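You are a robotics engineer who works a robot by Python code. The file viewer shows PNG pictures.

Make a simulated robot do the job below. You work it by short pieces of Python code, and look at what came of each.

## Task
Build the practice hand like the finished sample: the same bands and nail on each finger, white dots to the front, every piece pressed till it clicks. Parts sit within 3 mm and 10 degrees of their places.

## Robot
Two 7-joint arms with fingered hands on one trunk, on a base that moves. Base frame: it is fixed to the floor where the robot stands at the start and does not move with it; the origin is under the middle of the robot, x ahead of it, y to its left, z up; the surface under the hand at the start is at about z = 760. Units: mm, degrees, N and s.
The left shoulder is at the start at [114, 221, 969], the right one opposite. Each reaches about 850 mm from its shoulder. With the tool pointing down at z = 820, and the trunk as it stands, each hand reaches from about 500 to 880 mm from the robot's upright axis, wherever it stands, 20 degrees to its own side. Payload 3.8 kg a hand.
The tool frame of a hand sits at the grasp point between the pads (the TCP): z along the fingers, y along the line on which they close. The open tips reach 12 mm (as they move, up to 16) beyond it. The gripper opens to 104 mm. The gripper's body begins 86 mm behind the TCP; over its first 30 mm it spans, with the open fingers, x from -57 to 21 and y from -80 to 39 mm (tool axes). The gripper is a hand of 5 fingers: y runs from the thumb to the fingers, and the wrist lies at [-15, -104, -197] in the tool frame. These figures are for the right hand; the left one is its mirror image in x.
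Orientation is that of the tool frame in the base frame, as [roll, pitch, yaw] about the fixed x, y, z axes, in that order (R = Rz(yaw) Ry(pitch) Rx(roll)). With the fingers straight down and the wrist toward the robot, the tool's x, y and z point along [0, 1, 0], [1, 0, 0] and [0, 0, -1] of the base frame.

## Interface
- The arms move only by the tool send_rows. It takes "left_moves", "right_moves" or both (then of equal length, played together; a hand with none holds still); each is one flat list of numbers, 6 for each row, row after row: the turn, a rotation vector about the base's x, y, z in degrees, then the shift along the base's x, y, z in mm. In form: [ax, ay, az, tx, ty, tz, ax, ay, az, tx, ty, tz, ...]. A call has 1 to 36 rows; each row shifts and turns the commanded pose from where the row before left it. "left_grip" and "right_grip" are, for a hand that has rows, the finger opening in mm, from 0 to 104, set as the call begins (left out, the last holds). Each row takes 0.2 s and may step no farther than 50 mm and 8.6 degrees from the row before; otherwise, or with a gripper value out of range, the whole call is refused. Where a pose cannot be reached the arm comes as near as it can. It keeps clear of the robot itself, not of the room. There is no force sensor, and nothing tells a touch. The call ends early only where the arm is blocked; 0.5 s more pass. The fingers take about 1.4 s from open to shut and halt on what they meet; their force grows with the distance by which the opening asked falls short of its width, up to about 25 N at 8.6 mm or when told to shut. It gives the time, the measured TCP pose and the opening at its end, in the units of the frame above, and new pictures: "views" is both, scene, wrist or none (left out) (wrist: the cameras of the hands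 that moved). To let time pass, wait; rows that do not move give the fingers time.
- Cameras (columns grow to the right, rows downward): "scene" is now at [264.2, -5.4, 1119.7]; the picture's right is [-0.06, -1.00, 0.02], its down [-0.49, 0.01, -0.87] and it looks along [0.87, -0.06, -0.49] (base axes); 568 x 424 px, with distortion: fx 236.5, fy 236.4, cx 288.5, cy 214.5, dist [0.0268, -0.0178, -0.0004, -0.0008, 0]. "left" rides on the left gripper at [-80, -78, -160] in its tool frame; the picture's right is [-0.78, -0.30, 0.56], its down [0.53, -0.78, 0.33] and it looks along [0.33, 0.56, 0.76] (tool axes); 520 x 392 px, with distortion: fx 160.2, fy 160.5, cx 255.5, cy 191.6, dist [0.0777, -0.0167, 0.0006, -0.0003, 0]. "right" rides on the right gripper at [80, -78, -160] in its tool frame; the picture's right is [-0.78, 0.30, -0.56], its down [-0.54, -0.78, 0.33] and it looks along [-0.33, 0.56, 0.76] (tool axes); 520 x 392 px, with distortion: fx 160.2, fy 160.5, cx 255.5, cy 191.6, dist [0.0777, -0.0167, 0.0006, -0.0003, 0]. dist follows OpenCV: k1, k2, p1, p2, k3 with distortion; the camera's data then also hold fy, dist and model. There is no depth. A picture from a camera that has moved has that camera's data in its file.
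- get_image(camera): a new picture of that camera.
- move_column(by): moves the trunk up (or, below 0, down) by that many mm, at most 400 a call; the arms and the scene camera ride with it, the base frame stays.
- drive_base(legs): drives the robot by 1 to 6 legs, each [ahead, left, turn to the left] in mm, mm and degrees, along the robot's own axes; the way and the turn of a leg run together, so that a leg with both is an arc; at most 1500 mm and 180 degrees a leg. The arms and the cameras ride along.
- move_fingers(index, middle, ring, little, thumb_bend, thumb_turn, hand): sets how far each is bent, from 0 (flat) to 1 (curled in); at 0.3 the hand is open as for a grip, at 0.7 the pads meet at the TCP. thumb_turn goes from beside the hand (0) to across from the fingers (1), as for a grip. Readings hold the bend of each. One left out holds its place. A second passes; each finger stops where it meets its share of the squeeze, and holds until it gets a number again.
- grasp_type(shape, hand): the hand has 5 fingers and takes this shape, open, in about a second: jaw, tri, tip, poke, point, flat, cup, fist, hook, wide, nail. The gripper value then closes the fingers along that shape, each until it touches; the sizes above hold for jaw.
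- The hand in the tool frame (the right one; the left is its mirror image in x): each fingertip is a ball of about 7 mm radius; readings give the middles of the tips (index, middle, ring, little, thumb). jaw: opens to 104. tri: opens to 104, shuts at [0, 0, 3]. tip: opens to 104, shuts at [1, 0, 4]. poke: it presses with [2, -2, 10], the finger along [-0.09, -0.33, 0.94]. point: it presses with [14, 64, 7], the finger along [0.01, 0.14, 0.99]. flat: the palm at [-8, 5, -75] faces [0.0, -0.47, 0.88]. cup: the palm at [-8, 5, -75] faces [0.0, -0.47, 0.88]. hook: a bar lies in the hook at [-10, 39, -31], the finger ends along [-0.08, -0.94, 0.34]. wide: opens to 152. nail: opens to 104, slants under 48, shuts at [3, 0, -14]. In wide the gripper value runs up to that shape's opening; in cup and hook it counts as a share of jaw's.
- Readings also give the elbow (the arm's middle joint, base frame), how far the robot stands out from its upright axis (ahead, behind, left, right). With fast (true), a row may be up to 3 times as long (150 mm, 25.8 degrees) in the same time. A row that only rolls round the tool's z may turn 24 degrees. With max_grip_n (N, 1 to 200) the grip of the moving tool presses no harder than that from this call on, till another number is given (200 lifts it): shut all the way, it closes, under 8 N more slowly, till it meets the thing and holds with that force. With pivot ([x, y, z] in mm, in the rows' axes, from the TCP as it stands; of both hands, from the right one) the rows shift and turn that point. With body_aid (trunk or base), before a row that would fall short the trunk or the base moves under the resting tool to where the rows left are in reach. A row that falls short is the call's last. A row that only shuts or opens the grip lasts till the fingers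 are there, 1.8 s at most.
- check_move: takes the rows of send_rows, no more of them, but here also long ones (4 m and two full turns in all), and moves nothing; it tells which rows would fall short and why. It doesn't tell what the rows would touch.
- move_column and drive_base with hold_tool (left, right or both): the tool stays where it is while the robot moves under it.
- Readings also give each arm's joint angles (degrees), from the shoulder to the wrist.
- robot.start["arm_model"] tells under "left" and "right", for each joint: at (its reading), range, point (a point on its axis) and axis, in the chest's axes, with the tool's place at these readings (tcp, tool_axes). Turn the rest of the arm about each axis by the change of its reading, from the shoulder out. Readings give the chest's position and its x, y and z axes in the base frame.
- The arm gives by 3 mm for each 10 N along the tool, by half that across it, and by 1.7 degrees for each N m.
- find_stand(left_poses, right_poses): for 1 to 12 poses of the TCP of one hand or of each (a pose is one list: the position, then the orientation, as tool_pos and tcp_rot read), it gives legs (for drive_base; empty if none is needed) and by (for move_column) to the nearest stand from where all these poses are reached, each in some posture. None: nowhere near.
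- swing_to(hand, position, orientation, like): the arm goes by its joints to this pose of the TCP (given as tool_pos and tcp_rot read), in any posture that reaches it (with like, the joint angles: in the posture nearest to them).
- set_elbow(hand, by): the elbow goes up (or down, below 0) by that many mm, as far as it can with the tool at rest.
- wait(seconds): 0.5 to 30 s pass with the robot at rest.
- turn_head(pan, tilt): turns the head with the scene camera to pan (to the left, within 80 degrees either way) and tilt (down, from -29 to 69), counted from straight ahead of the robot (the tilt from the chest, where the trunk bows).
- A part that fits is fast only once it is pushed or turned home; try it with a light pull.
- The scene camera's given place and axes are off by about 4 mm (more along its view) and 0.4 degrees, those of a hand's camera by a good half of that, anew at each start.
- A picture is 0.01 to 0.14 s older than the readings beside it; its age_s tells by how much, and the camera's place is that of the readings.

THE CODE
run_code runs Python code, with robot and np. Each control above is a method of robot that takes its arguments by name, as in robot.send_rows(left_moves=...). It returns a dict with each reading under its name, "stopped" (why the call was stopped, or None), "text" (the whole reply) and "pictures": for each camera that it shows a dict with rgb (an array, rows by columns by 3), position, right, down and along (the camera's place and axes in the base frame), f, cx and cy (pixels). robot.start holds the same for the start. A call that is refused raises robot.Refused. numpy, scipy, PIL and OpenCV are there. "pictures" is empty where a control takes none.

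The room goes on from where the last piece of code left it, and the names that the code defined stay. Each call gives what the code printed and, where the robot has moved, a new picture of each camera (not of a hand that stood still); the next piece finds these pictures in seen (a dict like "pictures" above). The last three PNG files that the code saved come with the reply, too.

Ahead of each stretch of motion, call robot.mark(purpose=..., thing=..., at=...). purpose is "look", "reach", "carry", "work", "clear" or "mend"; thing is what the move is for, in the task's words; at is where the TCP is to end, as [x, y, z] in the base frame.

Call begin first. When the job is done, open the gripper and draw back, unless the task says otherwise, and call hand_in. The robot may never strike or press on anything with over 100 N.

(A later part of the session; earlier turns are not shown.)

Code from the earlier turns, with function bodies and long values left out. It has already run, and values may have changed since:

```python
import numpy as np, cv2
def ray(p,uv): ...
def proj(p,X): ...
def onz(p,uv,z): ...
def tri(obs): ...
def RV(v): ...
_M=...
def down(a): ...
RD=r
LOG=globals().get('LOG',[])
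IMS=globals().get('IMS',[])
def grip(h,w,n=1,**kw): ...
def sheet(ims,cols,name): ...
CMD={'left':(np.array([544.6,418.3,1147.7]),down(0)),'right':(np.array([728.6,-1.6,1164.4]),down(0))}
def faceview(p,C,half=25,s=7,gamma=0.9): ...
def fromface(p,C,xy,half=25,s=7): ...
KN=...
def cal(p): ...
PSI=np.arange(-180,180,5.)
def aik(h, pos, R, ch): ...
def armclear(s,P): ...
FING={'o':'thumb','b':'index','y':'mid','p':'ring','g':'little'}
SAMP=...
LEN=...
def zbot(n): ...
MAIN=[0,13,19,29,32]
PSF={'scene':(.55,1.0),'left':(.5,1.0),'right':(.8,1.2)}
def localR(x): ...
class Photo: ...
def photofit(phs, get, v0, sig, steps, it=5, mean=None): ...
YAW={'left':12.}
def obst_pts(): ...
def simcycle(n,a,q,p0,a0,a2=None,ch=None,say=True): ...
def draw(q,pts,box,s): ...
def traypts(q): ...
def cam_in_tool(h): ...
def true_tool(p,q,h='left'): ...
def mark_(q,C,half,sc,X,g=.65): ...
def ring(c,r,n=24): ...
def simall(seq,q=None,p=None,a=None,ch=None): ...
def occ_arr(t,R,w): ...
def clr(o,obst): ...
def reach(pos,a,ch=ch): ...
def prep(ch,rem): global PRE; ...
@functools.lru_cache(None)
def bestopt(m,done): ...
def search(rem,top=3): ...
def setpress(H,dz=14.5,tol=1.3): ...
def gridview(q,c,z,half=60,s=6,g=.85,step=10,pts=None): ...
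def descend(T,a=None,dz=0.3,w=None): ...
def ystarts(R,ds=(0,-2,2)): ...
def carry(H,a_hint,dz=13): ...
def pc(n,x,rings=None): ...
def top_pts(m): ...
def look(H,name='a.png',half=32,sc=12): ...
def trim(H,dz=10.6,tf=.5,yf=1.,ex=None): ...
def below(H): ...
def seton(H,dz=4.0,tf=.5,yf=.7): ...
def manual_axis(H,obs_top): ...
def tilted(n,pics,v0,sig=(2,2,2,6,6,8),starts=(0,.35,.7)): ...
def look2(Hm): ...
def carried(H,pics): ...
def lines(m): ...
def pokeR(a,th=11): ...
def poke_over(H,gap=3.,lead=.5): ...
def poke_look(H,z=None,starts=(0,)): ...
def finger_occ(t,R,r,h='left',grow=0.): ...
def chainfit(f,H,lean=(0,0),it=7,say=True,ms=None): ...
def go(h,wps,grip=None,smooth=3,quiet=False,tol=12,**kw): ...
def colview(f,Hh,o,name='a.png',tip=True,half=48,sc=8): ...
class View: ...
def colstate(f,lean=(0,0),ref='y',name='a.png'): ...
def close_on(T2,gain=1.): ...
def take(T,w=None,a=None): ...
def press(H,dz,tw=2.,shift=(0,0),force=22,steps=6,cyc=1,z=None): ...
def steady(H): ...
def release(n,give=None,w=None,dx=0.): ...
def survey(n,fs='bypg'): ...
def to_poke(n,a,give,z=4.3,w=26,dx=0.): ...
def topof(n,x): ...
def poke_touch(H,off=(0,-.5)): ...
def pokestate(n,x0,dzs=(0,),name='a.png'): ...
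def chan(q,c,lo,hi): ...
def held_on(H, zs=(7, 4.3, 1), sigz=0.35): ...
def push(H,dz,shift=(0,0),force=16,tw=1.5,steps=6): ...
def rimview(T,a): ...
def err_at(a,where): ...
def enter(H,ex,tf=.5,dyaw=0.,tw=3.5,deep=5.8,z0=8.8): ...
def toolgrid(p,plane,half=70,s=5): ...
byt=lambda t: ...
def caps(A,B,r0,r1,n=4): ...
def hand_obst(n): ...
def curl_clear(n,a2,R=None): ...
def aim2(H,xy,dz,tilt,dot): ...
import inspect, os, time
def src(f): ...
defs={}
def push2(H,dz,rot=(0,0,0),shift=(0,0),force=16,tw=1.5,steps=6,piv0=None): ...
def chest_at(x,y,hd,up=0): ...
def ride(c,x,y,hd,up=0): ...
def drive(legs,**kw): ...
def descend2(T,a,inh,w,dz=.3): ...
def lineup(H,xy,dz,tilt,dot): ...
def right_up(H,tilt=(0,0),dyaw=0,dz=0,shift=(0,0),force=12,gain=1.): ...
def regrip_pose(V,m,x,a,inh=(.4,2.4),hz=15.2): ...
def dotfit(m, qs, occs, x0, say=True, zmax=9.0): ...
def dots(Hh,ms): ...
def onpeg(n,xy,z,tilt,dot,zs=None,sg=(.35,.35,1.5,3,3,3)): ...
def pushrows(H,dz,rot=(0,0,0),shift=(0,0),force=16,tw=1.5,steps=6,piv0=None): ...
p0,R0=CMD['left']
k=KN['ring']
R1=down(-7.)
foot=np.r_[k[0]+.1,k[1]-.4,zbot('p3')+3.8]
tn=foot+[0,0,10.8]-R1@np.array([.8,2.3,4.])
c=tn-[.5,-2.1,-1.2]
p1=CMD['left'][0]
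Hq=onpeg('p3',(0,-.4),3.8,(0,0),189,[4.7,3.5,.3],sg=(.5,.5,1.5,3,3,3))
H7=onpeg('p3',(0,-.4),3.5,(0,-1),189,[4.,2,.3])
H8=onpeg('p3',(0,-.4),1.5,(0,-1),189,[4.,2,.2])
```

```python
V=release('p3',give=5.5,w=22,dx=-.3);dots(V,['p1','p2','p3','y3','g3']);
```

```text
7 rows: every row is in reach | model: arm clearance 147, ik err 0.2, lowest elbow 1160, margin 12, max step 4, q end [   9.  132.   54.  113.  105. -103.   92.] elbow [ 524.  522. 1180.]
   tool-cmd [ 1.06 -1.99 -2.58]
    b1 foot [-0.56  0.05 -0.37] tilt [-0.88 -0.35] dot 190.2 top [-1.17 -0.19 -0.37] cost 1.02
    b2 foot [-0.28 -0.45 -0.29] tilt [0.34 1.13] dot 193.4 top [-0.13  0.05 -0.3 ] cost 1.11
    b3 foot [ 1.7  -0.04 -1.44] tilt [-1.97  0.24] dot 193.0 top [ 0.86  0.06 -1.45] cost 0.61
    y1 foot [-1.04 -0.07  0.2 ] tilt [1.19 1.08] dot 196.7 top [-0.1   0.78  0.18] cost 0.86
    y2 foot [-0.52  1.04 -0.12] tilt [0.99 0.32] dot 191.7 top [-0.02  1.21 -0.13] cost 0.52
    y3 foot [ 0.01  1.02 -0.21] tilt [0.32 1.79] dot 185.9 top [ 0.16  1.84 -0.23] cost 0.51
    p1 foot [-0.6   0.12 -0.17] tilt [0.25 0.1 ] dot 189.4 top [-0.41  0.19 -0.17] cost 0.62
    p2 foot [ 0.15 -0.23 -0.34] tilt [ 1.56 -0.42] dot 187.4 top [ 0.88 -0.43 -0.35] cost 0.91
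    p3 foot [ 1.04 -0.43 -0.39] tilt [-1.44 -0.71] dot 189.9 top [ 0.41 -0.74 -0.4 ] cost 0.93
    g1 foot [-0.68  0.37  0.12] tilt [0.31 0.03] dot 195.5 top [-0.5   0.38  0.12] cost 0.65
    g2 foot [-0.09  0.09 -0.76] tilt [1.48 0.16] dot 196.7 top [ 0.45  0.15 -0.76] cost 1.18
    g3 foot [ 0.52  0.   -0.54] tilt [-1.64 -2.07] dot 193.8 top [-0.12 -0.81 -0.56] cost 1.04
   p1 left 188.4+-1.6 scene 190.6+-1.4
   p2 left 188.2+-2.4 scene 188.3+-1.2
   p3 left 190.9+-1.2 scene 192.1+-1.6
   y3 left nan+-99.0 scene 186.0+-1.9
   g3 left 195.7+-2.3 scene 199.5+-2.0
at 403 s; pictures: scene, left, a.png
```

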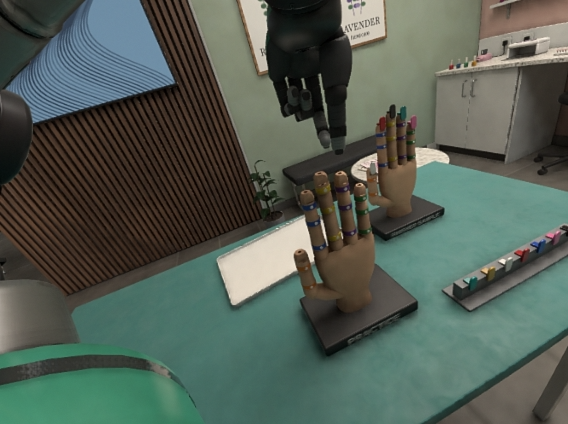

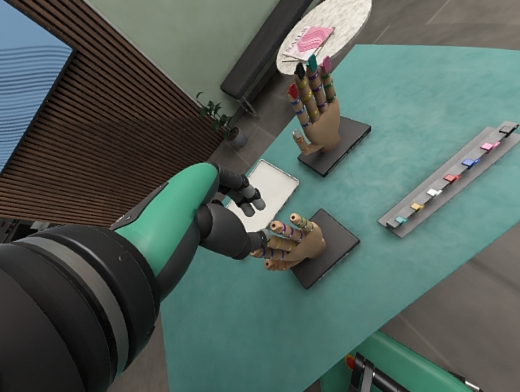

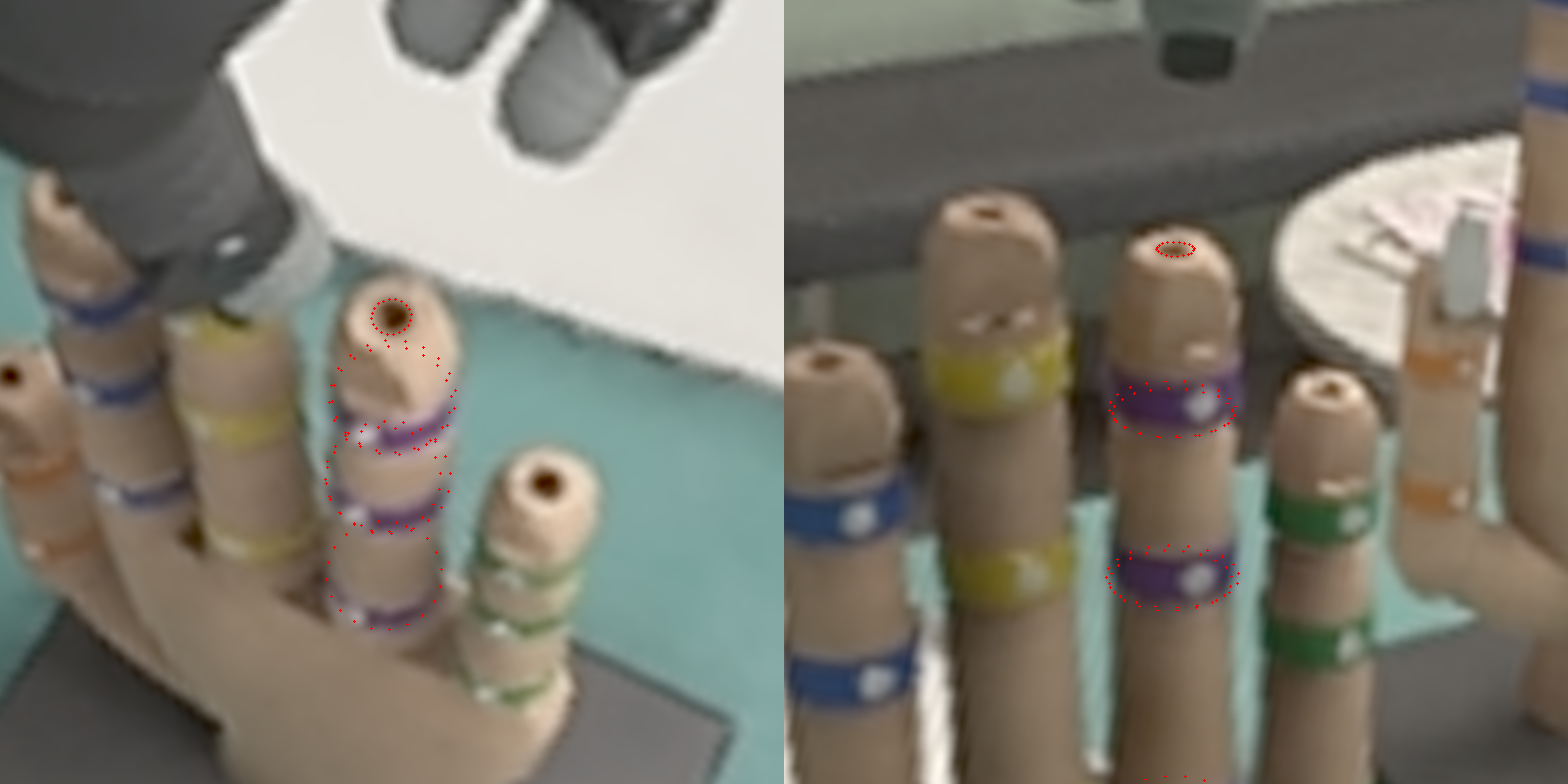

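```python
print(type(IMS),len(IMS));print(defs['avg'][1]);print(defs['static_blocks'][1]);print(defs['Fit'][1]);print(defs['f_box'][1]);print(defs['faceview'][1]);print(defs['cam_in_tool'][1]); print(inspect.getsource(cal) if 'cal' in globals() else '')
rk=np.array([555,-60,790.]);sm=np.array([780,0,1020.])
def vis(p,X):
    d=X-p['position'];uv=proj(p,X[None])[0];H_,W_=p['rgb'].shape[:2];return (np.linalg.norm(d)/p['f'] if d@p['along']>0 and 5<uv[0]<W_-5 and 5<uv[1]<H_-5 and (d@p['along'])/np.linalg.norm(d)>.35 else 99)
L_=[(i,p['cam'],round(vis(p,rk),2),round(vis(p,sm),2),np.round(p['position'])) for i,p in enumerate(IMS)]
print(sorted(L_,key=lambda t:t[2])[:12]);print(sorted(L_,key=lambda t:t[3])[:12])
```

```text
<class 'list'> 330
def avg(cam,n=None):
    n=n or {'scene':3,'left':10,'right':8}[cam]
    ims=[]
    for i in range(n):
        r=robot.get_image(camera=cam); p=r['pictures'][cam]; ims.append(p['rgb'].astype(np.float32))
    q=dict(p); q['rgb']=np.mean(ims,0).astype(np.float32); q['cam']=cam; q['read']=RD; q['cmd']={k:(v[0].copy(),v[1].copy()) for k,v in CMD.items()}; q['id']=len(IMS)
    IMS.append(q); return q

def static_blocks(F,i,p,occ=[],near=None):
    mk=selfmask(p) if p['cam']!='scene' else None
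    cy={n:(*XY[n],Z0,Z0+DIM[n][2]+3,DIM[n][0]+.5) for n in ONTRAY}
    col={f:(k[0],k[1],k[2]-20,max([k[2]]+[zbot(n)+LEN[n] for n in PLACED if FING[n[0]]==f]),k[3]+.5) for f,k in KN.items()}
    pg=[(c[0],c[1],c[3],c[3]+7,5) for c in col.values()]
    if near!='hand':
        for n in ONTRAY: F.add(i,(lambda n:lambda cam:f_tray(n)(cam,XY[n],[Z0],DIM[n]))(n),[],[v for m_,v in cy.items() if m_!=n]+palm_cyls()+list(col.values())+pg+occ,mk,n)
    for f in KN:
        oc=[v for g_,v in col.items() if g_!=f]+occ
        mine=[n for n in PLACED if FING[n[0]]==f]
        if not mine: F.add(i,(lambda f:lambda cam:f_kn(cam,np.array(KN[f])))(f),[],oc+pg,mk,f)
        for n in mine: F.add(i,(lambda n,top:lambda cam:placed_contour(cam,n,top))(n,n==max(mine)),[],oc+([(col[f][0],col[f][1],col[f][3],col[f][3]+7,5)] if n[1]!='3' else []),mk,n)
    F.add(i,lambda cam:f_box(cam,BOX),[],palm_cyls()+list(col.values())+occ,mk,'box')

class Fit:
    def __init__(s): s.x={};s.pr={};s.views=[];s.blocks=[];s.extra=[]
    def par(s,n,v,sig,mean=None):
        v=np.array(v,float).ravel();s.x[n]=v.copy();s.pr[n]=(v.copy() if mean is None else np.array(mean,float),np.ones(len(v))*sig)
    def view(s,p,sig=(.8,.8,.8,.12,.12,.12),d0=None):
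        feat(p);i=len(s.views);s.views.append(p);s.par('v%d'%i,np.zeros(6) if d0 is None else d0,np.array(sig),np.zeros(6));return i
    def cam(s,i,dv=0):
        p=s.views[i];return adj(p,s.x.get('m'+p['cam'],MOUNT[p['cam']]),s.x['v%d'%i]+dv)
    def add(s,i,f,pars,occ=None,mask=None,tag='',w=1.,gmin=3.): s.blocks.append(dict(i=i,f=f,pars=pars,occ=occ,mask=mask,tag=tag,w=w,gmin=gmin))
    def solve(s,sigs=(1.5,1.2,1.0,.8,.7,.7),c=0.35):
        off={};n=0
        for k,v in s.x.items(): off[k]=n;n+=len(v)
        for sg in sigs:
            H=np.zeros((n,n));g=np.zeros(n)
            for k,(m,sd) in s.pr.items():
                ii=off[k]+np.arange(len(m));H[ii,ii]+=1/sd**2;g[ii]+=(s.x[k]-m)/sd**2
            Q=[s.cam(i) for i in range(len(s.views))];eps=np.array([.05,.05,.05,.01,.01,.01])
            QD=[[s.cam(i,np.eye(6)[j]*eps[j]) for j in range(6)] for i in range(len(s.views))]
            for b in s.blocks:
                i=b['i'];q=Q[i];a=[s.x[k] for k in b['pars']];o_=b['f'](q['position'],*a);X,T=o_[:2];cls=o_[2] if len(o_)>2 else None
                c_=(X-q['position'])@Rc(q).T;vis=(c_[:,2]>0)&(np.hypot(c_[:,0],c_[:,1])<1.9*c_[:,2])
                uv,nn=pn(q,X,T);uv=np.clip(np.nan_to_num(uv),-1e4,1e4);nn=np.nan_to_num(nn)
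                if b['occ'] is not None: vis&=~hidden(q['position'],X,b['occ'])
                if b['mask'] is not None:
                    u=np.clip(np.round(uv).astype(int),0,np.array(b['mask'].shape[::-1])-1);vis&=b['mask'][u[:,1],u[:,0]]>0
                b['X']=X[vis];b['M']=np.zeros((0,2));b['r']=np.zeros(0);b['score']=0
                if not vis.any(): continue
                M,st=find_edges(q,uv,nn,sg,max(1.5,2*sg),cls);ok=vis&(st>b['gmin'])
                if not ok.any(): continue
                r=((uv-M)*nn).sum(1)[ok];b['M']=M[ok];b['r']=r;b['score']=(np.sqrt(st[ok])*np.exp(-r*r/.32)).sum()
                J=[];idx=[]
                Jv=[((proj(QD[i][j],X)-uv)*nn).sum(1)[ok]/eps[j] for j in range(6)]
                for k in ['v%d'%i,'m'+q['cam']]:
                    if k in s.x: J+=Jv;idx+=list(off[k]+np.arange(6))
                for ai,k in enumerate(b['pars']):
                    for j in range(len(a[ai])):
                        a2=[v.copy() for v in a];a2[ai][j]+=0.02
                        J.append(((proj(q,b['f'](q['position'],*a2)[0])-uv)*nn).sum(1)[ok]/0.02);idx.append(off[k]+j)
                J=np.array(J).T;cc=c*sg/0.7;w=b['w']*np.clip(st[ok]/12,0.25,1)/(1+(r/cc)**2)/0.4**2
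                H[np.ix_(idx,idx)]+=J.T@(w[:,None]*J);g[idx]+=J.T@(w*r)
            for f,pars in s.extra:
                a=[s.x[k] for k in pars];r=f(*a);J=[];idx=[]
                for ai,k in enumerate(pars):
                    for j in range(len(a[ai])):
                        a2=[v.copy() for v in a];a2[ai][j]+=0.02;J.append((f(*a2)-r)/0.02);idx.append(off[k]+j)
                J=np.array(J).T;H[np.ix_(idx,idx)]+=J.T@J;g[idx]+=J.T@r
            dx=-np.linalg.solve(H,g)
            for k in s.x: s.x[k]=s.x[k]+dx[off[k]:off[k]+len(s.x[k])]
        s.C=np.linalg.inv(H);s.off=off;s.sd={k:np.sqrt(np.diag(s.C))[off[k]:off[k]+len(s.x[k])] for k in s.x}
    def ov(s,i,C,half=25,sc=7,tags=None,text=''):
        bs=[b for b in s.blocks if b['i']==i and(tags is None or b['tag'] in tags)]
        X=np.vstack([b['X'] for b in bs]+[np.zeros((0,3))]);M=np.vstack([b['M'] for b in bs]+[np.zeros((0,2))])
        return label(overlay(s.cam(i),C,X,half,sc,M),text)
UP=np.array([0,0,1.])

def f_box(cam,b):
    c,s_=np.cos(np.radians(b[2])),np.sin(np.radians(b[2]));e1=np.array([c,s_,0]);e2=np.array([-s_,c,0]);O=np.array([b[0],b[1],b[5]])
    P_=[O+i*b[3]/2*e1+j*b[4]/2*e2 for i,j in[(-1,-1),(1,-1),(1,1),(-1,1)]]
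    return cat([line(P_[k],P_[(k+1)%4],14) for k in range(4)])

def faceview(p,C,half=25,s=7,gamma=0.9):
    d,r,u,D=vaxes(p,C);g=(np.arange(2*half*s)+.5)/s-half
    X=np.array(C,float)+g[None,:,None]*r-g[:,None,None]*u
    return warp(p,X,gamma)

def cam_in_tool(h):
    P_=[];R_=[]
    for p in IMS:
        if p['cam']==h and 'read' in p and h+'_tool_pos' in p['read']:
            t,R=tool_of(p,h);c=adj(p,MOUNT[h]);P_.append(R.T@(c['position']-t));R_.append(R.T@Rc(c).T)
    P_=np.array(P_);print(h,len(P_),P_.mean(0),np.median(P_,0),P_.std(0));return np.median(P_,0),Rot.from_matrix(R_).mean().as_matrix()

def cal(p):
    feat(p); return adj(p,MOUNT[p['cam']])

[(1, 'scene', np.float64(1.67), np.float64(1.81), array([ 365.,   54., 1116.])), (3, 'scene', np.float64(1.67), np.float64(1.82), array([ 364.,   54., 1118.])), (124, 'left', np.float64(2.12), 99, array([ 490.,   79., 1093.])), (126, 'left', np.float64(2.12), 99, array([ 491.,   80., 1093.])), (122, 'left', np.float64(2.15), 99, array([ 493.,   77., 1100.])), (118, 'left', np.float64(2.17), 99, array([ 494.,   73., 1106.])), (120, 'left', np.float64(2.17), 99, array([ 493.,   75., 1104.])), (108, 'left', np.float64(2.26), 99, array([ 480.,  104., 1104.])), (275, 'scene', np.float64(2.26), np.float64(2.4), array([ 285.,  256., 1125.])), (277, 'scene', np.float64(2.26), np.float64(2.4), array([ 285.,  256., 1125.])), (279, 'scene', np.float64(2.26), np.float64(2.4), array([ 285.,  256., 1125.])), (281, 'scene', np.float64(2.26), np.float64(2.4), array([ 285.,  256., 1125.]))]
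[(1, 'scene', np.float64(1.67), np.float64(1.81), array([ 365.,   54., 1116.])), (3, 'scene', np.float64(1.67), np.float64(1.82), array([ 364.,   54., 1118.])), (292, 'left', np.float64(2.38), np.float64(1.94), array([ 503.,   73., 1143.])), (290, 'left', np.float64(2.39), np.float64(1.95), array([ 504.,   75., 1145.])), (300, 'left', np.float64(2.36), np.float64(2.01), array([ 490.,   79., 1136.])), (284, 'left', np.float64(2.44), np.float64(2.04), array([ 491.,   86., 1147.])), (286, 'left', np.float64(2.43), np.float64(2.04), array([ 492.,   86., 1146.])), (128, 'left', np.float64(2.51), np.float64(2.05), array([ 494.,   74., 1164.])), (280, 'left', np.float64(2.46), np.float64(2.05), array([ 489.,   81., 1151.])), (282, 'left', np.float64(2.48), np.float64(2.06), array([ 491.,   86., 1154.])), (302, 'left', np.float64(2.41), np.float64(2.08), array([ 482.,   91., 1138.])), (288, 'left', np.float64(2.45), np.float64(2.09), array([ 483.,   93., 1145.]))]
at 403 s; pictures: none, as the robot has not moved
```

```python
def loc(p):
    if 'Q' not in p:
        p['Q']=cal(p)
    return p['Q']
print(IMS[1]['rgb'].shape,IMS[3]['rgb'].shape,[ (i,IMS[i]['cam'],np.round(IMS[i]['position'])) for i in range(8)])
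rk=np.array([548,-40,785.])
sheet([faceview(loc(IMS[i]),rk,90,4) for i in (1,124,275,266)],2,'a.png')
sheet([faceview(loc(IMS[i]),np.array([778,0,1005.]),65,6) for i in (1,292)],2,'b.png')
print([(i,IMS[i]['cam'],np.round(IMS[i]['position'])) for i in range(258,276)])
```

```text
(424, 568, 3) (424, 568, 3) [(0, 'left', array([ 734.,  407., 1049.])), (1, 'scene', array([ 365.,   54., 1116.])), (2, 'left', array([ 811.,  192., 1025.])), (3, 'scene', array([ 364.,   54., 1118.])), (4, 'scene', array([ 298.,   90., 1116.])), (5, 'scene', array([ 276.,  268., 1122.])), (6, 'left', array([ 817.,  213., 1026.])), (7, 'right', array([ 470.,   44., 1324.]))]
[(258, 'left', array([793., 385., 942.])), (259, 'scene', array([ 260.,  287., 1128.])), (260, 'left', array([ 476.,  100., 1133.])), (261, 'scene', array([ 260.,  286., 1126.])), (262, 'left', array([ 468.,  116., 1129.])), (263, 'scene', array([ 260.,  287., 1126.])), (264, 'left', array([ 474.,  130., 1138.])), (265, 'scene', array([ 261.,  287., 1125.])), (266, 'left', array([ 474.,  131., 1134.])), (267, 'scene', array([ 260.,  287., 1126.])), (268, 'left', array([ 470.,  119., 1130.])), (269, 'scene', array([ 259.,  287., 1126.])), (270, 'left', array([ 470.,  119., 1123.])), (271, 'scene', array([ 260.,  287., 1125.])), (272, 'left', array([ 468.,  114., 1217.])), (273, 'scene', array([ 261.,  286., 1125.])), (274, 'left', array([817., 247., 965.])), (275, 'scene', array([ 285.,  256., 1125.]))]
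at 403 s; pictures: a.png, b.png
```

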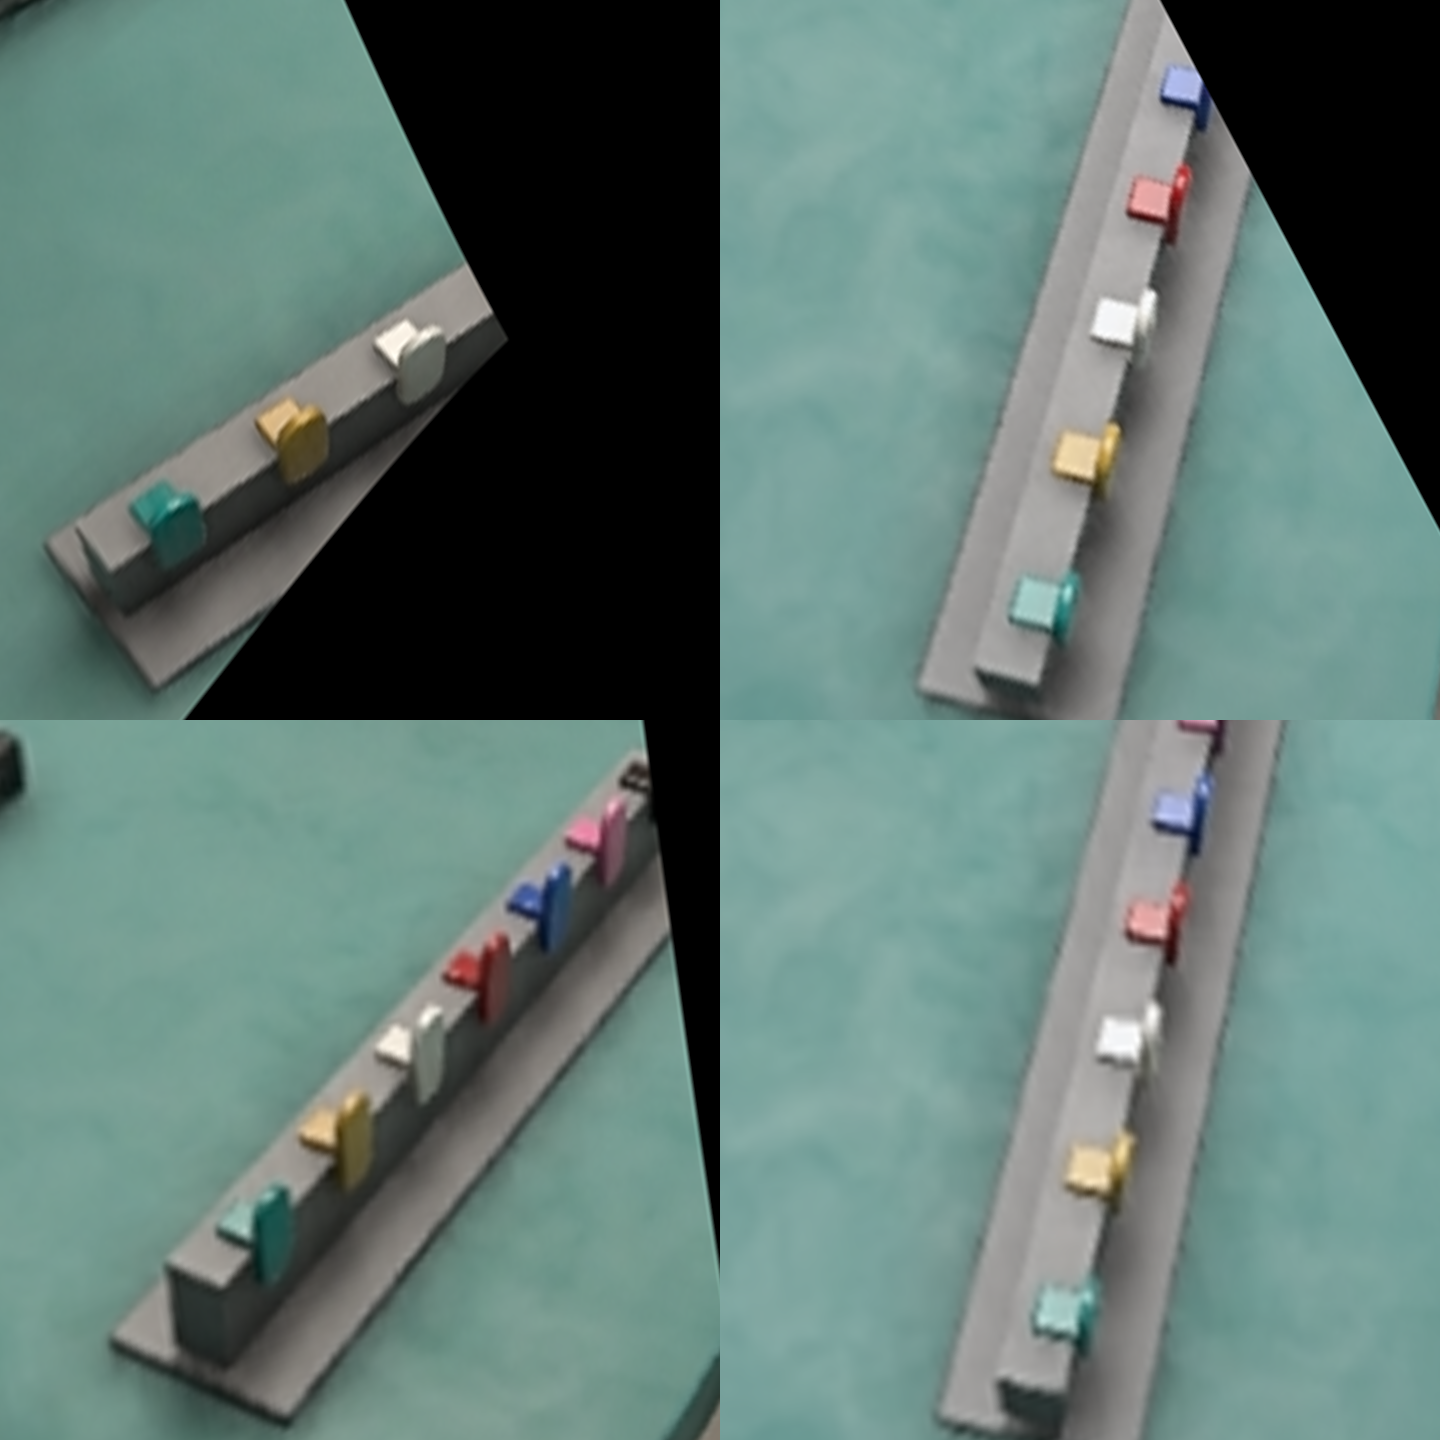

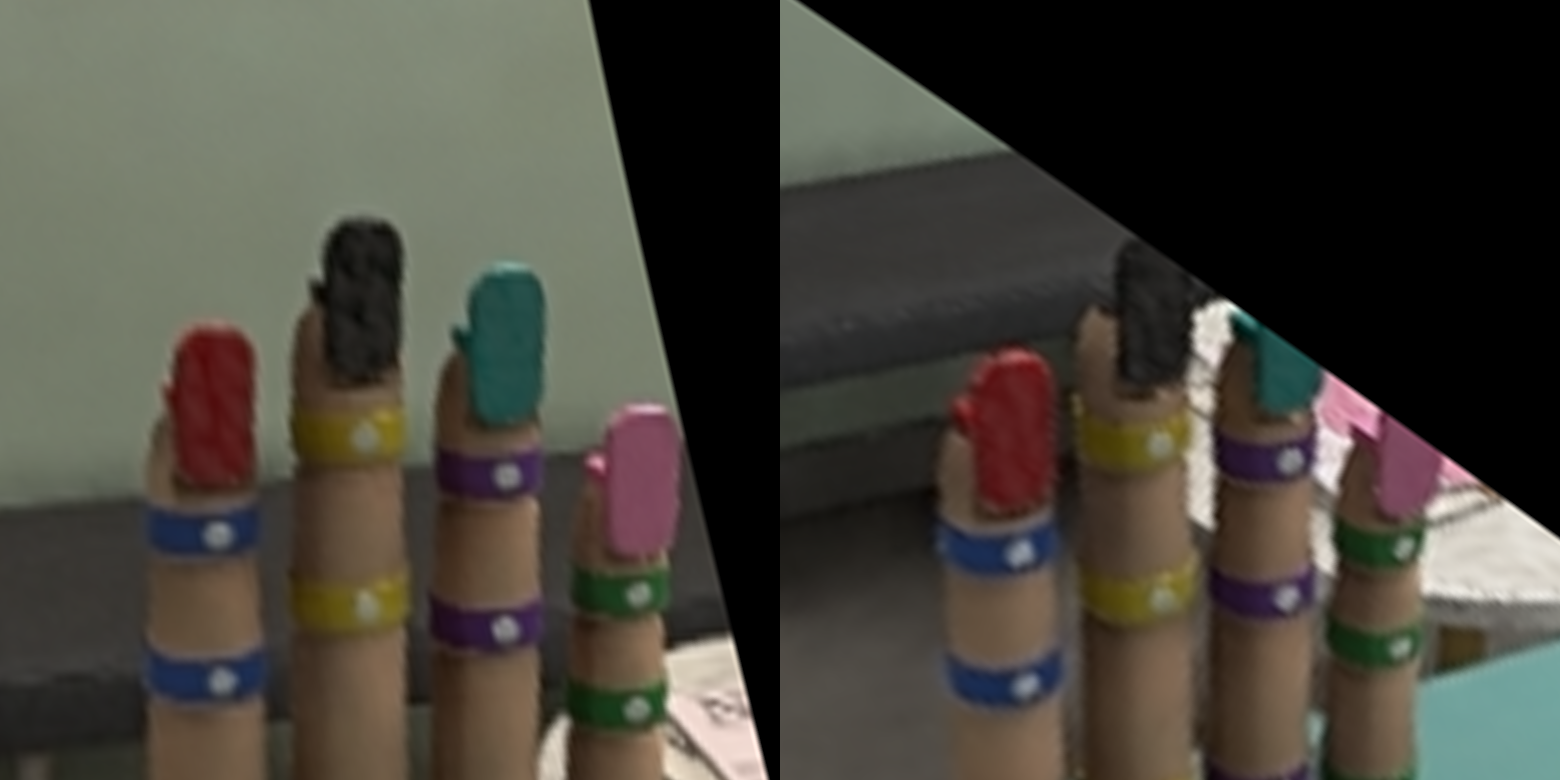

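```python
last=None
for h,c,r in LOG:
    b=np.array(r['robot x, y, heading'])
    if last is None or np.abs(b-last).max()>12: print(r['clock'],b,r['stands out'],r['chest position'],r['head pan, tilt'],r['stopped']);last=b
print(robot.start['stands out'],robot.start['robot x, y, heading'],robot.start['chest position'],robot.start['chest axes'])
print(robot.start['text'])
print(defs['armclear'][1]);print(defs['ik'][1]);print(defs['aik'][1]);print(_M['left']['rng'])
print(defs['topview'][1]); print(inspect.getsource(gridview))
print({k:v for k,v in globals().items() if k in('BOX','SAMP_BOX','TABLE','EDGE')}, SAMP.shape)
```

```text
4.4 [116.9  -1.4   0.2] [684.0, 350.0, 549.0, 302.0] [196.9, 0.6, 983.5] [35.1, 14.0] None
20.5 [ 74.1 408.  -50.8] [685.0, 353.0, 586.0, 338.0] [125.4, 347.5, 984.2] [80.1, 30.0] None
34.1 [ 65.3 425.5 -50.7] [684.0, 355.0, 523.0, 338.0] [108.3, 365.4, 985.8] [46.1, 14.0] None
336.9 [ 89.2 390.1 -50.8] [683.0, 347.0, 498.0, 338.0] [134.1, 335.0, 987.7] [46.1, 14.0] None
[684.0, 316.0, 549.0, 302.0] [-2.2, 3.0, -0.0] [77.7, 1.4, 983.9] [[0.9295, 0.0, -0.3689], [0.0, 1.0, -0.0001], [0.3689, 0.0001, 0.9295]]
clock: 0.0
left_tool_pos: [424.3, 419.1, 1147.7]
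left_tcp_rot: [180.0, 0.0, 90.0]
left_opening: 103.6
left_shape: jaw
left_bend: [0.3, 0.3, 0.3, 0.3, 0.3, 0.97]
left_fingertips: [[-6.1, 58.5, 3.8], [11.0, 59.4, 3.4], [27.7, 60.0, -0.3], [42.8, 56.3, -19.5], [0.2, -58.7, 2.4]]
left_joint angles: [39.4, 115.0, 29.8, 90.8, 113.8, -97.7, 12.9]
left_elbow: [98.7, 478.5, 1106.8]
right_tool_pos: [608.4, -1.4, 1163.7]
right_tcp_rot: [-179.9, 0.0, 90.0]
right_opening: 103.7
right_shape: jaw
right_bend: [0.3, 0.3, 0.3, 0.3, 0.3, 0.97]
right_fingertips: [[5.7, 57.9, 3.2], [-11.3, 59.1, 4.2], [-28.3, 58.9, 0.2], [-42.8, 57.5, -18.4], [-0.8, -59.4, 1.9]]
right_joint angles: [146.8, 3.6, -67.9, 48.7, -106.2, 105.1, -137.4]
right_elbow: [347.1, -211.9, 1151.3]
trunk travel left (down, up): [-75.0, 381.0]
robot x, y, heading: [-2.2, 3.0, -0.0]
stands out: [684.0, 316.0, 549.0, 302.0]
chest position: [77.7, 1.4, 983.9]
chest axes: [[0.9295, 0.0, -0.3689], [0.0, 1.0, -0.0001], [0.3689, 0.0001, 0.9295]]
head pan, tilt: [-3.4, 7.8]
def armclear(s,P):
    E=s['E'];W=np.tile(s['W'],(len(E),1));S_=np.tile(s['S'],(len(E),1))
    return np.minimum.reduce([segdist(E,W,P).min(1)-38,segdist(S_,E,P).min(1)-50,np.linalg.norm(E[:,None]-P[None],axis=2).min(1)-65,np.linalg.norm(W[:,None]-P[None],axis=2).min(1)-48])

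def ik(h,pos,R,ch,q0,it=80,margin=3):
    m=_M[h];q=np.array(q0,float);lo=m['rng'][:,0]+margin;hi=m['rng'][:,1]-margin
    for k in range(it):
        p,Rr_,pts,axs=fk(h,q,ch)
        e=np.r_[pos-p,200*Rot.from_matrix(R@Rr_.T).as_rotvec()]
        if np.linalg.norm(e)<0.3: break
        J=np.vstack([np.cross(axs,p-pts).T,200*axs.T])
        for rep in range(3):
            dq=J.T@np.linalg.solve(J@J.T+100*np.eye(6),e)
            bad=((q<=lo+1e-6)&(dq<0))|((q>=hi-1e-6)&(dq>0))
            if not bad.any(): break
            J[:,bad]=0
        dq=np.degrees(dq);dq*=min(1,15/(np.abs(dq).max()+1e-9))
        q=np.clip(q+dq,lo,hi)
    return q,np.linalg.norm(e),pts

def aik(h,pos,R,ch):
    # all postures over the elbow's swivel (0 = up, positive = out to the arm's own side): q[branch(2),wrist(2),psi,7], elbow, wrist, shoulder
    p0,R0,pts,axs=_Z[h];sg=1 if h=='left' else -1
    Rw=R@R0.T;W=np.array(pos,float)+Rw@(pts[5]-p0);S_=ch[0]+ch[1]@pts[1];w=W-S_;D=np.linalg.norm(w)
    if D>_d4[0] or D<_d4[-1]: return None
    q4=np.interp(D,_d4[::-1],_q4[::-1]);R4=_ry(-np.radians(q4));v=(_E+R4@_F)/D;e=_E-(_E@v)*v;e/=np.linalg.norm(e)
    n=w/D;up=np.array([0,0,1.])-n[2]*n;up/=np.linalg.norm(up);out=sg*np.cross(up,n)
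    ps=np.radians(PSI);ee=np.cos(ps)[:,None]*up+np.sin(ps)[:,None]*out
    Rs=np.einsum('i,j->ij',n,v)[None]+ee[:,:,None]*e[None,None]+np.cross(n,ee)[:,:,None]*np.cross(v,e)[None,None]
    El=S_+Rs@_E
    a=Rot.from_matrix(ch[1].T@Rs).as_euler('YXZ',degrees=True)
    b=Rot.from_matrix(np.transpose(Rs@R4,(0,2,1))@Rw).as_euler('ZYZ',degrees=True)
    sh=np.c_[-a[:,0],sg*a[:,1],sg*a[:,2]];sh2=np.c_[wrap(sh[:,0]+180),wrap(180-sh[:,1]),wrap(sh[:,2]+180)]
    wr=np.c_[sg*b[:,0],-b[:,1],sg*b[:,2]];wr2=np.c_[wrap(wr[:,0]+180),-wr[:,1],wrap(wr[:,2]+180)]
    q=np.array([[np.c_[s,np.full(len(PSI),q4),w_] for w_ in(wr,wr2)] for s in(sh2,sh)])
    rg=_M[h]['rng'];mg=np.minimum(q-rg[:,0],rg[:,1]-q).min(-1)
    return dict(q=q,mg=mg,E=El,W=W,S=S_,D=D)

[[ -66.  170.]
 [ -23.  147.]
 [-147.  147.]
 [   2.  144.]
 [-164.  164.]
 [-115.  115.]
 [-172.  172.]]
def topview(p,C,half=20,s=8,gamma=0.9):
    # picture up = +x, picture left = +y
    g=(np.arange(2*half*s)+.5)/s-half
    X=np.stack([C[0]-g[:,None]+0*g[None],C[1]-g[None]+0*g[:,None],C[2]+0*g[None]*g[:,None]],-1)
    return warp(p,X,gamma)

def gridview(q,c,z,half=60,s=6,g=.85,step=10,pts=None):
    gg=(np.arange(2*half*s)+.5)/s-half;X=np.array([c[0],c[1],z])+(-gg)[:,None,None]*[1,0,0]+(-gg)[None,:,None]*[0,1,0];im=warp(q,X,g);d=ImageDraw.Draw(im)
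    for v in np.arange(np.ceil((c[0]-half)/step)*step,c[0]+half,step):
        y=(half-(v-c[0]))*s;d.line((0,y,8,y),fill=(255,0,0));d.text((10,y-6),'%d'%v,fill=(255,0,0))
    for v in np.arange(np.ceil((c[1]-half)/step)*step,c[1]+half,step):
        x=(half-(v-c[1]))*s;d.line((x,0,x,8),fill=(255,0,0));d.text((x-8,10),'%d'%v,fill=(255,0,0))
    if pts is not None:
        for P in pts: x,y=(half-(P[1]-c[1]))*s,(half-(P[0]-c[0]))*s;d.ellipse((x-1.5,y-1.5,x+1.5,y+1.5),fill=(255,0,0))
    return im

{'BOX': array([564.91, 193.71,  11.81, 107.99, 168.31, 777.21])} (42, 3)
at 403 s; pictures: none, as the robot has not moved
```

```python
q=V.Q[1]
print('edge',onz(q,np.array([[392,423.],[480,363],[567,303]]),760))
NR={'teal':(536,24),'white':(550,-48),'red':(557,-83),'pink':(572,-155),'black':(580,-191)}
NF={'white':'o3','red':'b3','black':'y3','teal':'p3','pink':'g3'}
picks=[np.r_[v,803] for v in NR.values()]+[np.r_[NR['black'],840]]
places=[np.r_[KN[FING[m[0]]][:2],zbot(m)+LEN[m]+14.5] for m in NF.values()]+[np.r_[KN['thumb'][:2],1075],np.r_[KN['little'][:2],1075]]
ob=obst_pts();res=[]
for hd in (-50,-40,-30,-20,-10,0,10):
  for by in range(-50,301,50):
    for dist in (290,330,380,430):
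        bx=388+(425-by)*np.tan(np.radians(12))-dist/np.cos(np.radians(12))
        ch=chest_at(bx,by,hd);mg=[]
        for P in picks+places:
            s=aik('left',P,down(12),ch)
            if s is None: mg.append(-99);continue
            ok=(s['E'][:,2]>890)&(armclear(s,ob)>25)&(PSI>-20)&(PSI<120)
            m=np.where(ok[None],s['mg'][1],-99) if False else np.where(ok[None,None],s['mg'],-99)
            mg.append(m.max())
        pa=np.array([bx,by])+RV([0,0,hd])[:2,:2]@np.array([155,0]);d=np.array([562,205])-pa;cam=pa+d/np.linalg.norm(d)*110
        res.append((min(mg),hd,round(bx),by,dist,round(np.linalg.norm(d)-110),round(np.degrees(np.arctan2(d[1],d[0]))),np.round(mg).astype(int).tolist()))
for r_ in sorted([r for r in res if r[0]>6],key=lambda r:r[5])[:30]: print(r_)
```

```text
edge [[ -35.76  191.54  621.01]
 [ -79.15   21.73  675.22]
 [ -84.89 -109.41  760.  ]]
(np.float64(9.009577018663606), 0, 90, 0, 380, 268, 33, [12, 26, 29, 18, 11, 11, 9, 21, 24, 22, 21, 26, 16])
(np.float64(8.237673742710419), 10, 100, -50, 380, 274, 36, [13, 25, 28, 15, 8, 8, 15, 26, 23, 20, 21, 26, 15])
(np.float64(10.407447654943192), 0, 39, 0, 430, 311, 29, [21, 31, 30, 18, 11, 10, 18, 26, 23, 20, 20, 25, 14])
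(np.float64(13.166453863563447), -10, 28, 50, 430, 312, 26, [20, 30, 32, 22, 15, 15, 13, 25, 23, 21, 21, 25, 16])
(np.float64(6.20139035104776), -20, 7, 150, 430, 314, 15, [28, 30, 29, 17, 7, 6, 13, 22, 19, 18, 16, 20, 11])
(np.float64(6.74490838236726), 10, 49, -50, 430, 316, 32, [22, 34, 28, 14, 7, 7, 25, 23, 21, 23, 24, 22, 18])
(np.float64(9.323095751597492), -20, 17, 100, 430, 319, 22, [20, 29, 30, 26, 20, 20, 9, 22, 23, 21, 22, 21, 16])
(np.float64(11.730896178873024), -10, 39, 0, 430, 327, 32, [12, 24, 29, 29, 24, 24, 12, 24, 27, 26, 24, 26, 20])
(np.float64(10.6540384234859), -30, -4, 200, 430, 329, 11, [26, 28, 28, 22, 12, 11, 11, 22, 20, 19, 18, 19, 13])
(np.float64(13.17779563624191), 0, 49, -50, 430, 329, 35, [13, 25, 31, 27, 21, 21, 18, 29, 27, 26, 26, 28, 20])
(np.float64(7.799879170050247), -20, 28, 50, 430, 330, 28, [11, 25, 28, 30, 28, 27, 8, 20, 23, 23, 21, 23, 20])
(np.float64(6.786476317066587), -30, 7, 150, 430, 331, 17, [21, 28, 28, 28, 25, 24, 7, 20, 21, 22, 22, 19, 17])
(np.float64(9.752489203751054), -40, -14, 250, 430, 351, 7, [24, 27, 27, 27, 18, 17, 10, 21, 18, 17, 18, 17, 13])
(np.float64(9.906074650366747), -50, -25, 300, 430, 378, 3, [21, 24, 25, 28, 24, 22, 10, 19, 17, 17, 18, 14, 13])
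at 403 s; pictures: none, as the robot has not moved
```

```python
print(defs['basis'][1],MAIN,PSF); print(defs['localR'][1]); print(defs['axis'][1]); print(defs['hidden'][1]); print(defs['onz'][1]); print(defs['tri'][1]); print(defs['columns'][1]); print(defs['palm_cyls'][1]); print(defs['sheet'][1]); print(defs['placed_contour'][1]); print(defs['adj'][1]); print(defs['line'][1]); print(defs['cat'][1]); print(defs['x_from'][1]); print(defs['toface'][1],defs['fromface'][1])
q=V.Q[1];print([onz(q,np.array(u,float),760) for u in ([392,423.],[480,363],[567,303])])
```

```text
 [0, 13, 19, 29, 32] {'scene': (0.5, 1.2), 'left': (0.5, 1.1), 'right': (0.8, 1.2)}
 def fromface(p,C,xy,half=25,s=7):
    d,r,u,D=vaxes(p,C);return proj(p,np.array(C,float)+r*((xy[0]+.5)/s-half)+u*(half-(xy[1]+.5)/s))

[array([399.08, 212.48, 760.  ]), array([431.69,  79.07, 760.  ]), array([469.84, -83.93, 760.  ])]
at 403 s; pictures: none, as the robot has not moved
```

```python
lib28=r'''
# nail frame: origin on the pin's axis under the tab, x to the front, z up
# shape: plate back, thickness, half width, foot (down), top (up), corner radius top, corner radius foot, tab back, tab half width, tab thickness
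NS0=np.array([6.2,3.,6.5,13.,13.5,5.,4.,4.5,5.,2.5]);PIN=[2.1,6.]
def nplanes(sh):
    xb,t,hw,zb,zt,rt,rb,ta,tw,th=sh;P=[(1,0,0,xb+t,0),(-1,0,0,-xb,1),(0,1,0,hw,2),(0,-1,0,hw,2),(0,0,1,zt,2),(0,0,-1,zb,2)]
    for a in np.radians([22.5,45,67.5]):
        c,s=np.cos(a),np.sin(a)
        for sg in(1,-1): P+=[(0,sg*c,s,(hw-rt)*c+(zt-rt)*s+rt,2),(0,sg*c,-s,(hw-rb)*c+(zb-rb)*s+rb,2)]
    B=[(1,0,0,xb+.5,4),(-1,0,0,ta,4),(0,1,0,tw,4),(0,-1,0,tw,4),(0,0,1,th,3),(0,0,-1,0,4)]
    C=[(np.cos(a),np.sin(a),0,PIN[0],5) for a in np.arange(8)*np.pi/4]+[(0,0,1,.1,5),(0,0,-1,PIN[1],5)]
    return [np.array(v,np.float32) for v in(P,B,C)]
def ntrace(sh,o,d,pin=False):
    N=len(d);T=np.full(N,np.inf,np.float32);C=np.full(N,-1,np.int8);NN=np.zeros((N,3),np.float32);d=d.astype(np.float32);o=o.astype(np.float32)
    for P in nplanes(sh)[:3 if pin else 2]:
        dn=d@P[:,:3].T;nu=P[:,3]-P[:,:3]@o
        with np.errstate(all='ignore'): t=nu/dn
        te=np.where(dn<0,t,-np.inf);j=te.argmax(1);t0=te[np.arange(N),j];t1=np.where(dn>0,t,np.inf).min(1);ok=(t0<t1)&(t0<T)
        T[ok]=t0[ok];C[ok]=P[j[ok],4];NN[ok]=P[j[ok],:3]
    hit=C>=0;Pt=np.zeros((N,3),np.float32);Pt[hit]=o+T[hit,None]*d[hit];return C,NN,Pt
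def nbasis(C,NN,Pt):
    nx,ny,nz=NN.T;one=np.ones(len(C),np.float32);z=Pt[:,2]/14;y=Pt[:,1]/7;x=Pt[:,0]/7
    l=[(C>=0,[one]),(C==0,[one,z,y,z*z]),(C==1,[one,z]),(C==2,[one,ny,nz,z]),(C==3,[one,x,y]),(C==4,[one,nx,ny]),(C==5,[one])]
    return np.stack([m*f for m,fs in l for f in fs]+[(C>=0)*one],-1).astype(np.float32)
def npts(x,sh,pin=False):
    xb,t,hw,zb,zt,rt,rb,ta,tw,th=sh;a=np.linspace(0,np.pi/2,5);o=[]
    for X in(xb,xb+t):
        for sg in(1,-1): o+=[(X,sg*(hw-rt+rt*np.cos(b)),zt-rt+rt*np.sin(b)) for b in a]+[(X,sg*(hw-rb+rb*np.cos(b)),-(zb-rb+rb*np.sin(b))) for b in a]+[(X,sg*hw,z) for z in np.linspace(-zb+rb,zt-rt,6)[1:-1]]
    o+=[(X,sg*tw,th) for X in np.linspace(-ta,xb,4) for sg in(1,-1)]+[(-ta,sg*tw,0) for sg in(1,-1)]
    if pin: o+=[(PIN[0]*np.cos(b),PIN[0]*np.sin(b),-PIN[1]) for b in np.arange(8)*np.pi/4]
    return x[:3]+np.array(o)@localR(x).T
class NPhoto(Photo):
    def __init__(s,q,x,sh,occ=None,ss=4,pad=3,grid=3.,pin=False):
        s.q=q;s.ss=ss;s.pin=pin;uv=proj(q,npts(x,sh));H,W=q['rgb'].shape[:2]
        u0,v0=np.maximum(np.floor(uv.min(0)-pad),0).astype(int);u1,v1=np.minimum(np.ceil(uv.max(0)+pad)+1,[W,H]).astype(int);s.box=(u0,v0,u1,v1);s.h,s.w=v1-v0,u1-u0
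        gu=u0-.5+(np.arange(s.w*ss)+.5)/ss;gv=v0-.5+(np.arange(s.h*ss)+.5)/ss;U,V_=np.meshgrid(gu,gv)
        rg=np.random.default_rng(1);s.d=ray(q,np.c_[U.ravel(),V_.ravel()]+rg.uniform(-.5,.5,(U.size,2))/ss)
        s.img=cv2.cvtColor(np.ascontiguousarray(q['rgb'][v0:v1,u0:u1],np.float32)/255,cv2.COLOR_RGB2YCrCb).reshape(-1,3)*255
        m=np.zeros((s.h,s.w),np.uint8);cv2.fillConvexPoly(m,cv2.convexHull(np.round(uv-[u0,v0]).astype(np.int32)),1);m=cv2.dilate(m,cv2.getStructuringElement(cv2.MORPH_ELLIPSE,(2*pad-1,2*pad-1))).ravel()>0
        U,V_=np.meshgrid(np.arange(u0,u1),np.arange(v0,v1));dd=ray(q,np.c_[U.ravel(),V_.ravel()])
        if occ is not None:
            R=localR(x);o=(q['position']-x[:3])@R;dl=dd@R;C,NN,Pt=ntrace(sh,o,dl)
            # a pixel counts as covered if a ball stands before the nail's surface (or, beside the nail, before its middle)
            tt=np.where(C>=0,np.linalg.norm(Pt-o,axis=1),(np.array([sh[0],0,0])-o)@dl.T)
            for c in occ:
                v=np.array(c[:3])-q['position'];b=dd@v;D=b*b-(v@v-c[3]**2);m&=~((D>0)&(b-np.sqrt(np.maximum(D,0))<tt))
        s.m=m;gx=np.arange(0,s.w+grid,grid);gy=np.arange(0,s.h+grid,grid);bx=np.maximum(0,1-abs(np.arange(s.w)[:,None]-gx)/grid);by=np.maximum(0,1-abs(np.arange(s.h)[:,None]-gy)/grid)
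        s.G=np.kron(by,bx)[m].astype(np.float32);Dx=np.kron(np.eye(len(gy)),np.diff(np.eye(len(gx)),axis=0));Dy=np.kron(np.diff(np.eye(len(gy)),axis=0),np.eye(len(gx)));s.LG=Dx.T@Dx+Dy.T@Dy
        s.wt=np.ones(m.sum());s.y=s.img[m]
    def cover(s,x,sh,gp=None):
        R=localR(x);B=nbasis(*ntrace(sh,(s.q['position']-x[:3])@R,s.d@R,s.pin))
        B=B.reshape(s.h,s.ss,s.w,s.ss,-1).mean((1,3));k=B.shape[-1]
        return [cv2.GaussianBlur(B,(0,0),sg,borderType=cv2.BORDER_REPLICATE).reshape(-1,k)[s.m] for sg in PSF[s.q['cam']]]
    def linear(s,Bs,reps=2):
        nb=Bs[0].shape[1]-1
        for rep in range(reps):
            s.sol=[];s.res=[]
            for k,chs in((0,[0]),(1,[1,2])):
                A=s.design(Bs[k]);Aw=A*s.wt[:,None];H=A.T@Aw;lam=np.full(nb,.03 if k==0 else .3);lam[0]=.002;H[np.arange(nb),np.arange(nb)]+=lam;H[nb:,nb:]+=(.04 if k==0 else .2)*s.LG+1e-4*np.eye(len(s.LG))
                y=s.y[:,chs]-(100 if k==0 else 128);Hi=np.linalg.inv(H);c=Hi@(Aw.T@y);s.sol.append((A,Aw,Hi,c));s.res.append(A@c-y)
            e2=(s.res[0][:,0]/6)**2+((s.res[1]/3)**2).sum(1);s.cost=np.log1p(e2/2).sum()*2
            if rep<reps-1: s.wt=1/(1+e2/2)
        s.wnext=1/(1+e2/2)
'''
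open('lib28.py','w').write(lib28);exec(lib28)
rk=np.array([548,-40,785.])
pa={'teal':((1036-720,603),(238,1222-720),(155,502)),'yellow':((1076-720,455),(320,1130-720),(280,422)),'white':((1114-720,320),(396,1042-720),(398,342)),'red':((1150-720,198),(463,968-720),None),'blue':((1182-720,85),(527,898-720),None)}
TB={}
for k_,v in pa.items():
    obs=[(loc(IMS[i]),fromface(loc(IMS[i]),rk,xy,90,4)) for i,xy in zip((124,275,1),v) if xy is not None];X,r_=tri(obs);TB[k_]=X;print(k_,X,r_)
```

```text
teal [528.73  21.66 793.47] [array([-0.9, -0.2]), array([ 0.4, -0.2]), array([0. , 0.7])]
yellow [536.26 -13.64 792.98] [array([-1. ,  0.2]), array([ 0.4, -0. ]), array([0.7, 0.2])]
white [543.3  -48.67 794.57] [array([-0.8,  0.4]), array([ 0.2, -0. ]), array([0.8, 0. ])]
red [550.99 -84.48 793.48] [array([-1. ,  0.1]), array([ 0.6, -0. ])]
blue [ 558.22 -119.75  793.48] [array([-0.7,  0.1]), array([ 0.4, -0. ])]
at 403 s; pictures: none, as the robot has not moved
```

```python
e=(TB['blue']-TB['teal'])/4;print(e,np.degrees(np.arctan2(e[1],e[0])),np.linalg.norm(e))
ORDER=['teal','yellow','white','red','blue','pink','black'];RY=np.degrees(np.arctan2(e[1],e[0]))+270
NX={c:np.r_[(TB['teal']+e*i)[:2],791.,0,0,RY] for i,c in enumerate(ORDER)}
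def visible(q,X,mg=8):
    uv=proj(q,X[None])[0];H_,W_=q['rgb'].shape[:2];d=X-q['position'];return d@q['along']>.35*np.linalg.norm(d) and mg<uv[0]<W_-mg and mg<uv[1]<H_-mg
def shapefit(items,sh,its=6,shsig=np.array([.01,1,1,2,2,2,2,1.5,1.5,1]),sh0=NS0):
    # items: [q,x,occ]
    st=np.r_[.3,.3,.4,np.full(10,.3)];phs=[]
    for it in items:
        ph=NPhoto(it[0],it[1],sh,it[2]);x0=it[1].copy()
        v,sd,c=photofit([ph],lambda v,k:(np.r_[v,x0[3:]],sh,None),x0[:3],(2,2,2),[.3,.3,.4],6);it[1]=np.r_[v,x0[3:]];it.append(x0);phs.append(NPhoto(it[0],it[1],sh,it[2]))
    sh=sh.copy()
    for k in range(its):
        HS=np.diag(1/shsig**2);gS=(sh-sh0)/shsig**2;keep=[]
        for ph,it in zip(phs,items):
            x=it[1];H_,g=ph.normal(lambda d:ph.cover(np.r_[x[:3]+d[:3],x[3:]],sh+d[3:]),13,st);A=H_[:3,:3]+np.eye(3)/4;ga=g[:3]+(x[:3]-it[3][:3])/4;Ai=np.linalg.inv(A);B=H_[:3,3:]
            HS+=H_[3:,3:]-B.T@Ai@B;gS+=g[3:]-B.T@Ai@ga;keep.append((Ai,ga,B))
        ds=-np.linalg.solve(HS,gS);sh+=ds*1.2
        for (Ai,ga,B),it in zip(keep,items): it[1][:3]-=Ai@(ga+B@ds*1.2)
        print(sh,round(sum(p.cost for p in phs)))
    print('sd',np.sqrt(np.diag(np.linalg.inv(HS))))
    for ph,it in zip(phs,items): ph.linear(ph.cover(it[1],sh))
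    return sh,phs
items=[]
for i in (1,3,275,277,108,120,124,266,284,292,300,326,328,329):
    q=loc(IMS[i])
    for c in ORDER:
        if c in('white','black','teal') and i not in(1,3): continue
        if visible(q,NX[c][:3]): items.append([q,NX[c].copy(),None])
print(len(items));t0=time.time();NS,phs=shapefit(items,NS0.copy(),5);print(time.time()-t0)
sel=[0,1,2,6,7,14,17,20,23,26,30,33];sheet([i for j in sel if j<len(phs) for i in phs[j].pics(items[j][1][:3],20,5)],8,'a.png')
```

```text
[  7.37 -35.35   0.  ] -78.21929587020082 36.11383282138594
50
[ 6.2   2.9   6.28 11.83 14.03  4.87  3.18  4.31  5.11  2.83] 16563
[ 6.2   2.9   6.2  11.02 14.43  4.78  2.79  4.31  5.13  3.03] 15251
[ 6.2   2.9   6.16 10.74 14.68  4.72  3.    4.3   5.14  3.19] 14886
[ 6.2   2.91  6.12 10.5  14.87  4.58  3.12  4.31  5.14  3.32] 14684
[ 6.2   2.9   6.08 10.41 14.95  4.48  3.18  4.31  5.14  3.39] 14557
sd [0.01 0.02 0.02 0.13 0.05 0.07 0.21 0.02 0.01 0.03]
50.51054048538208
at 403 s; pictures: a.png
```

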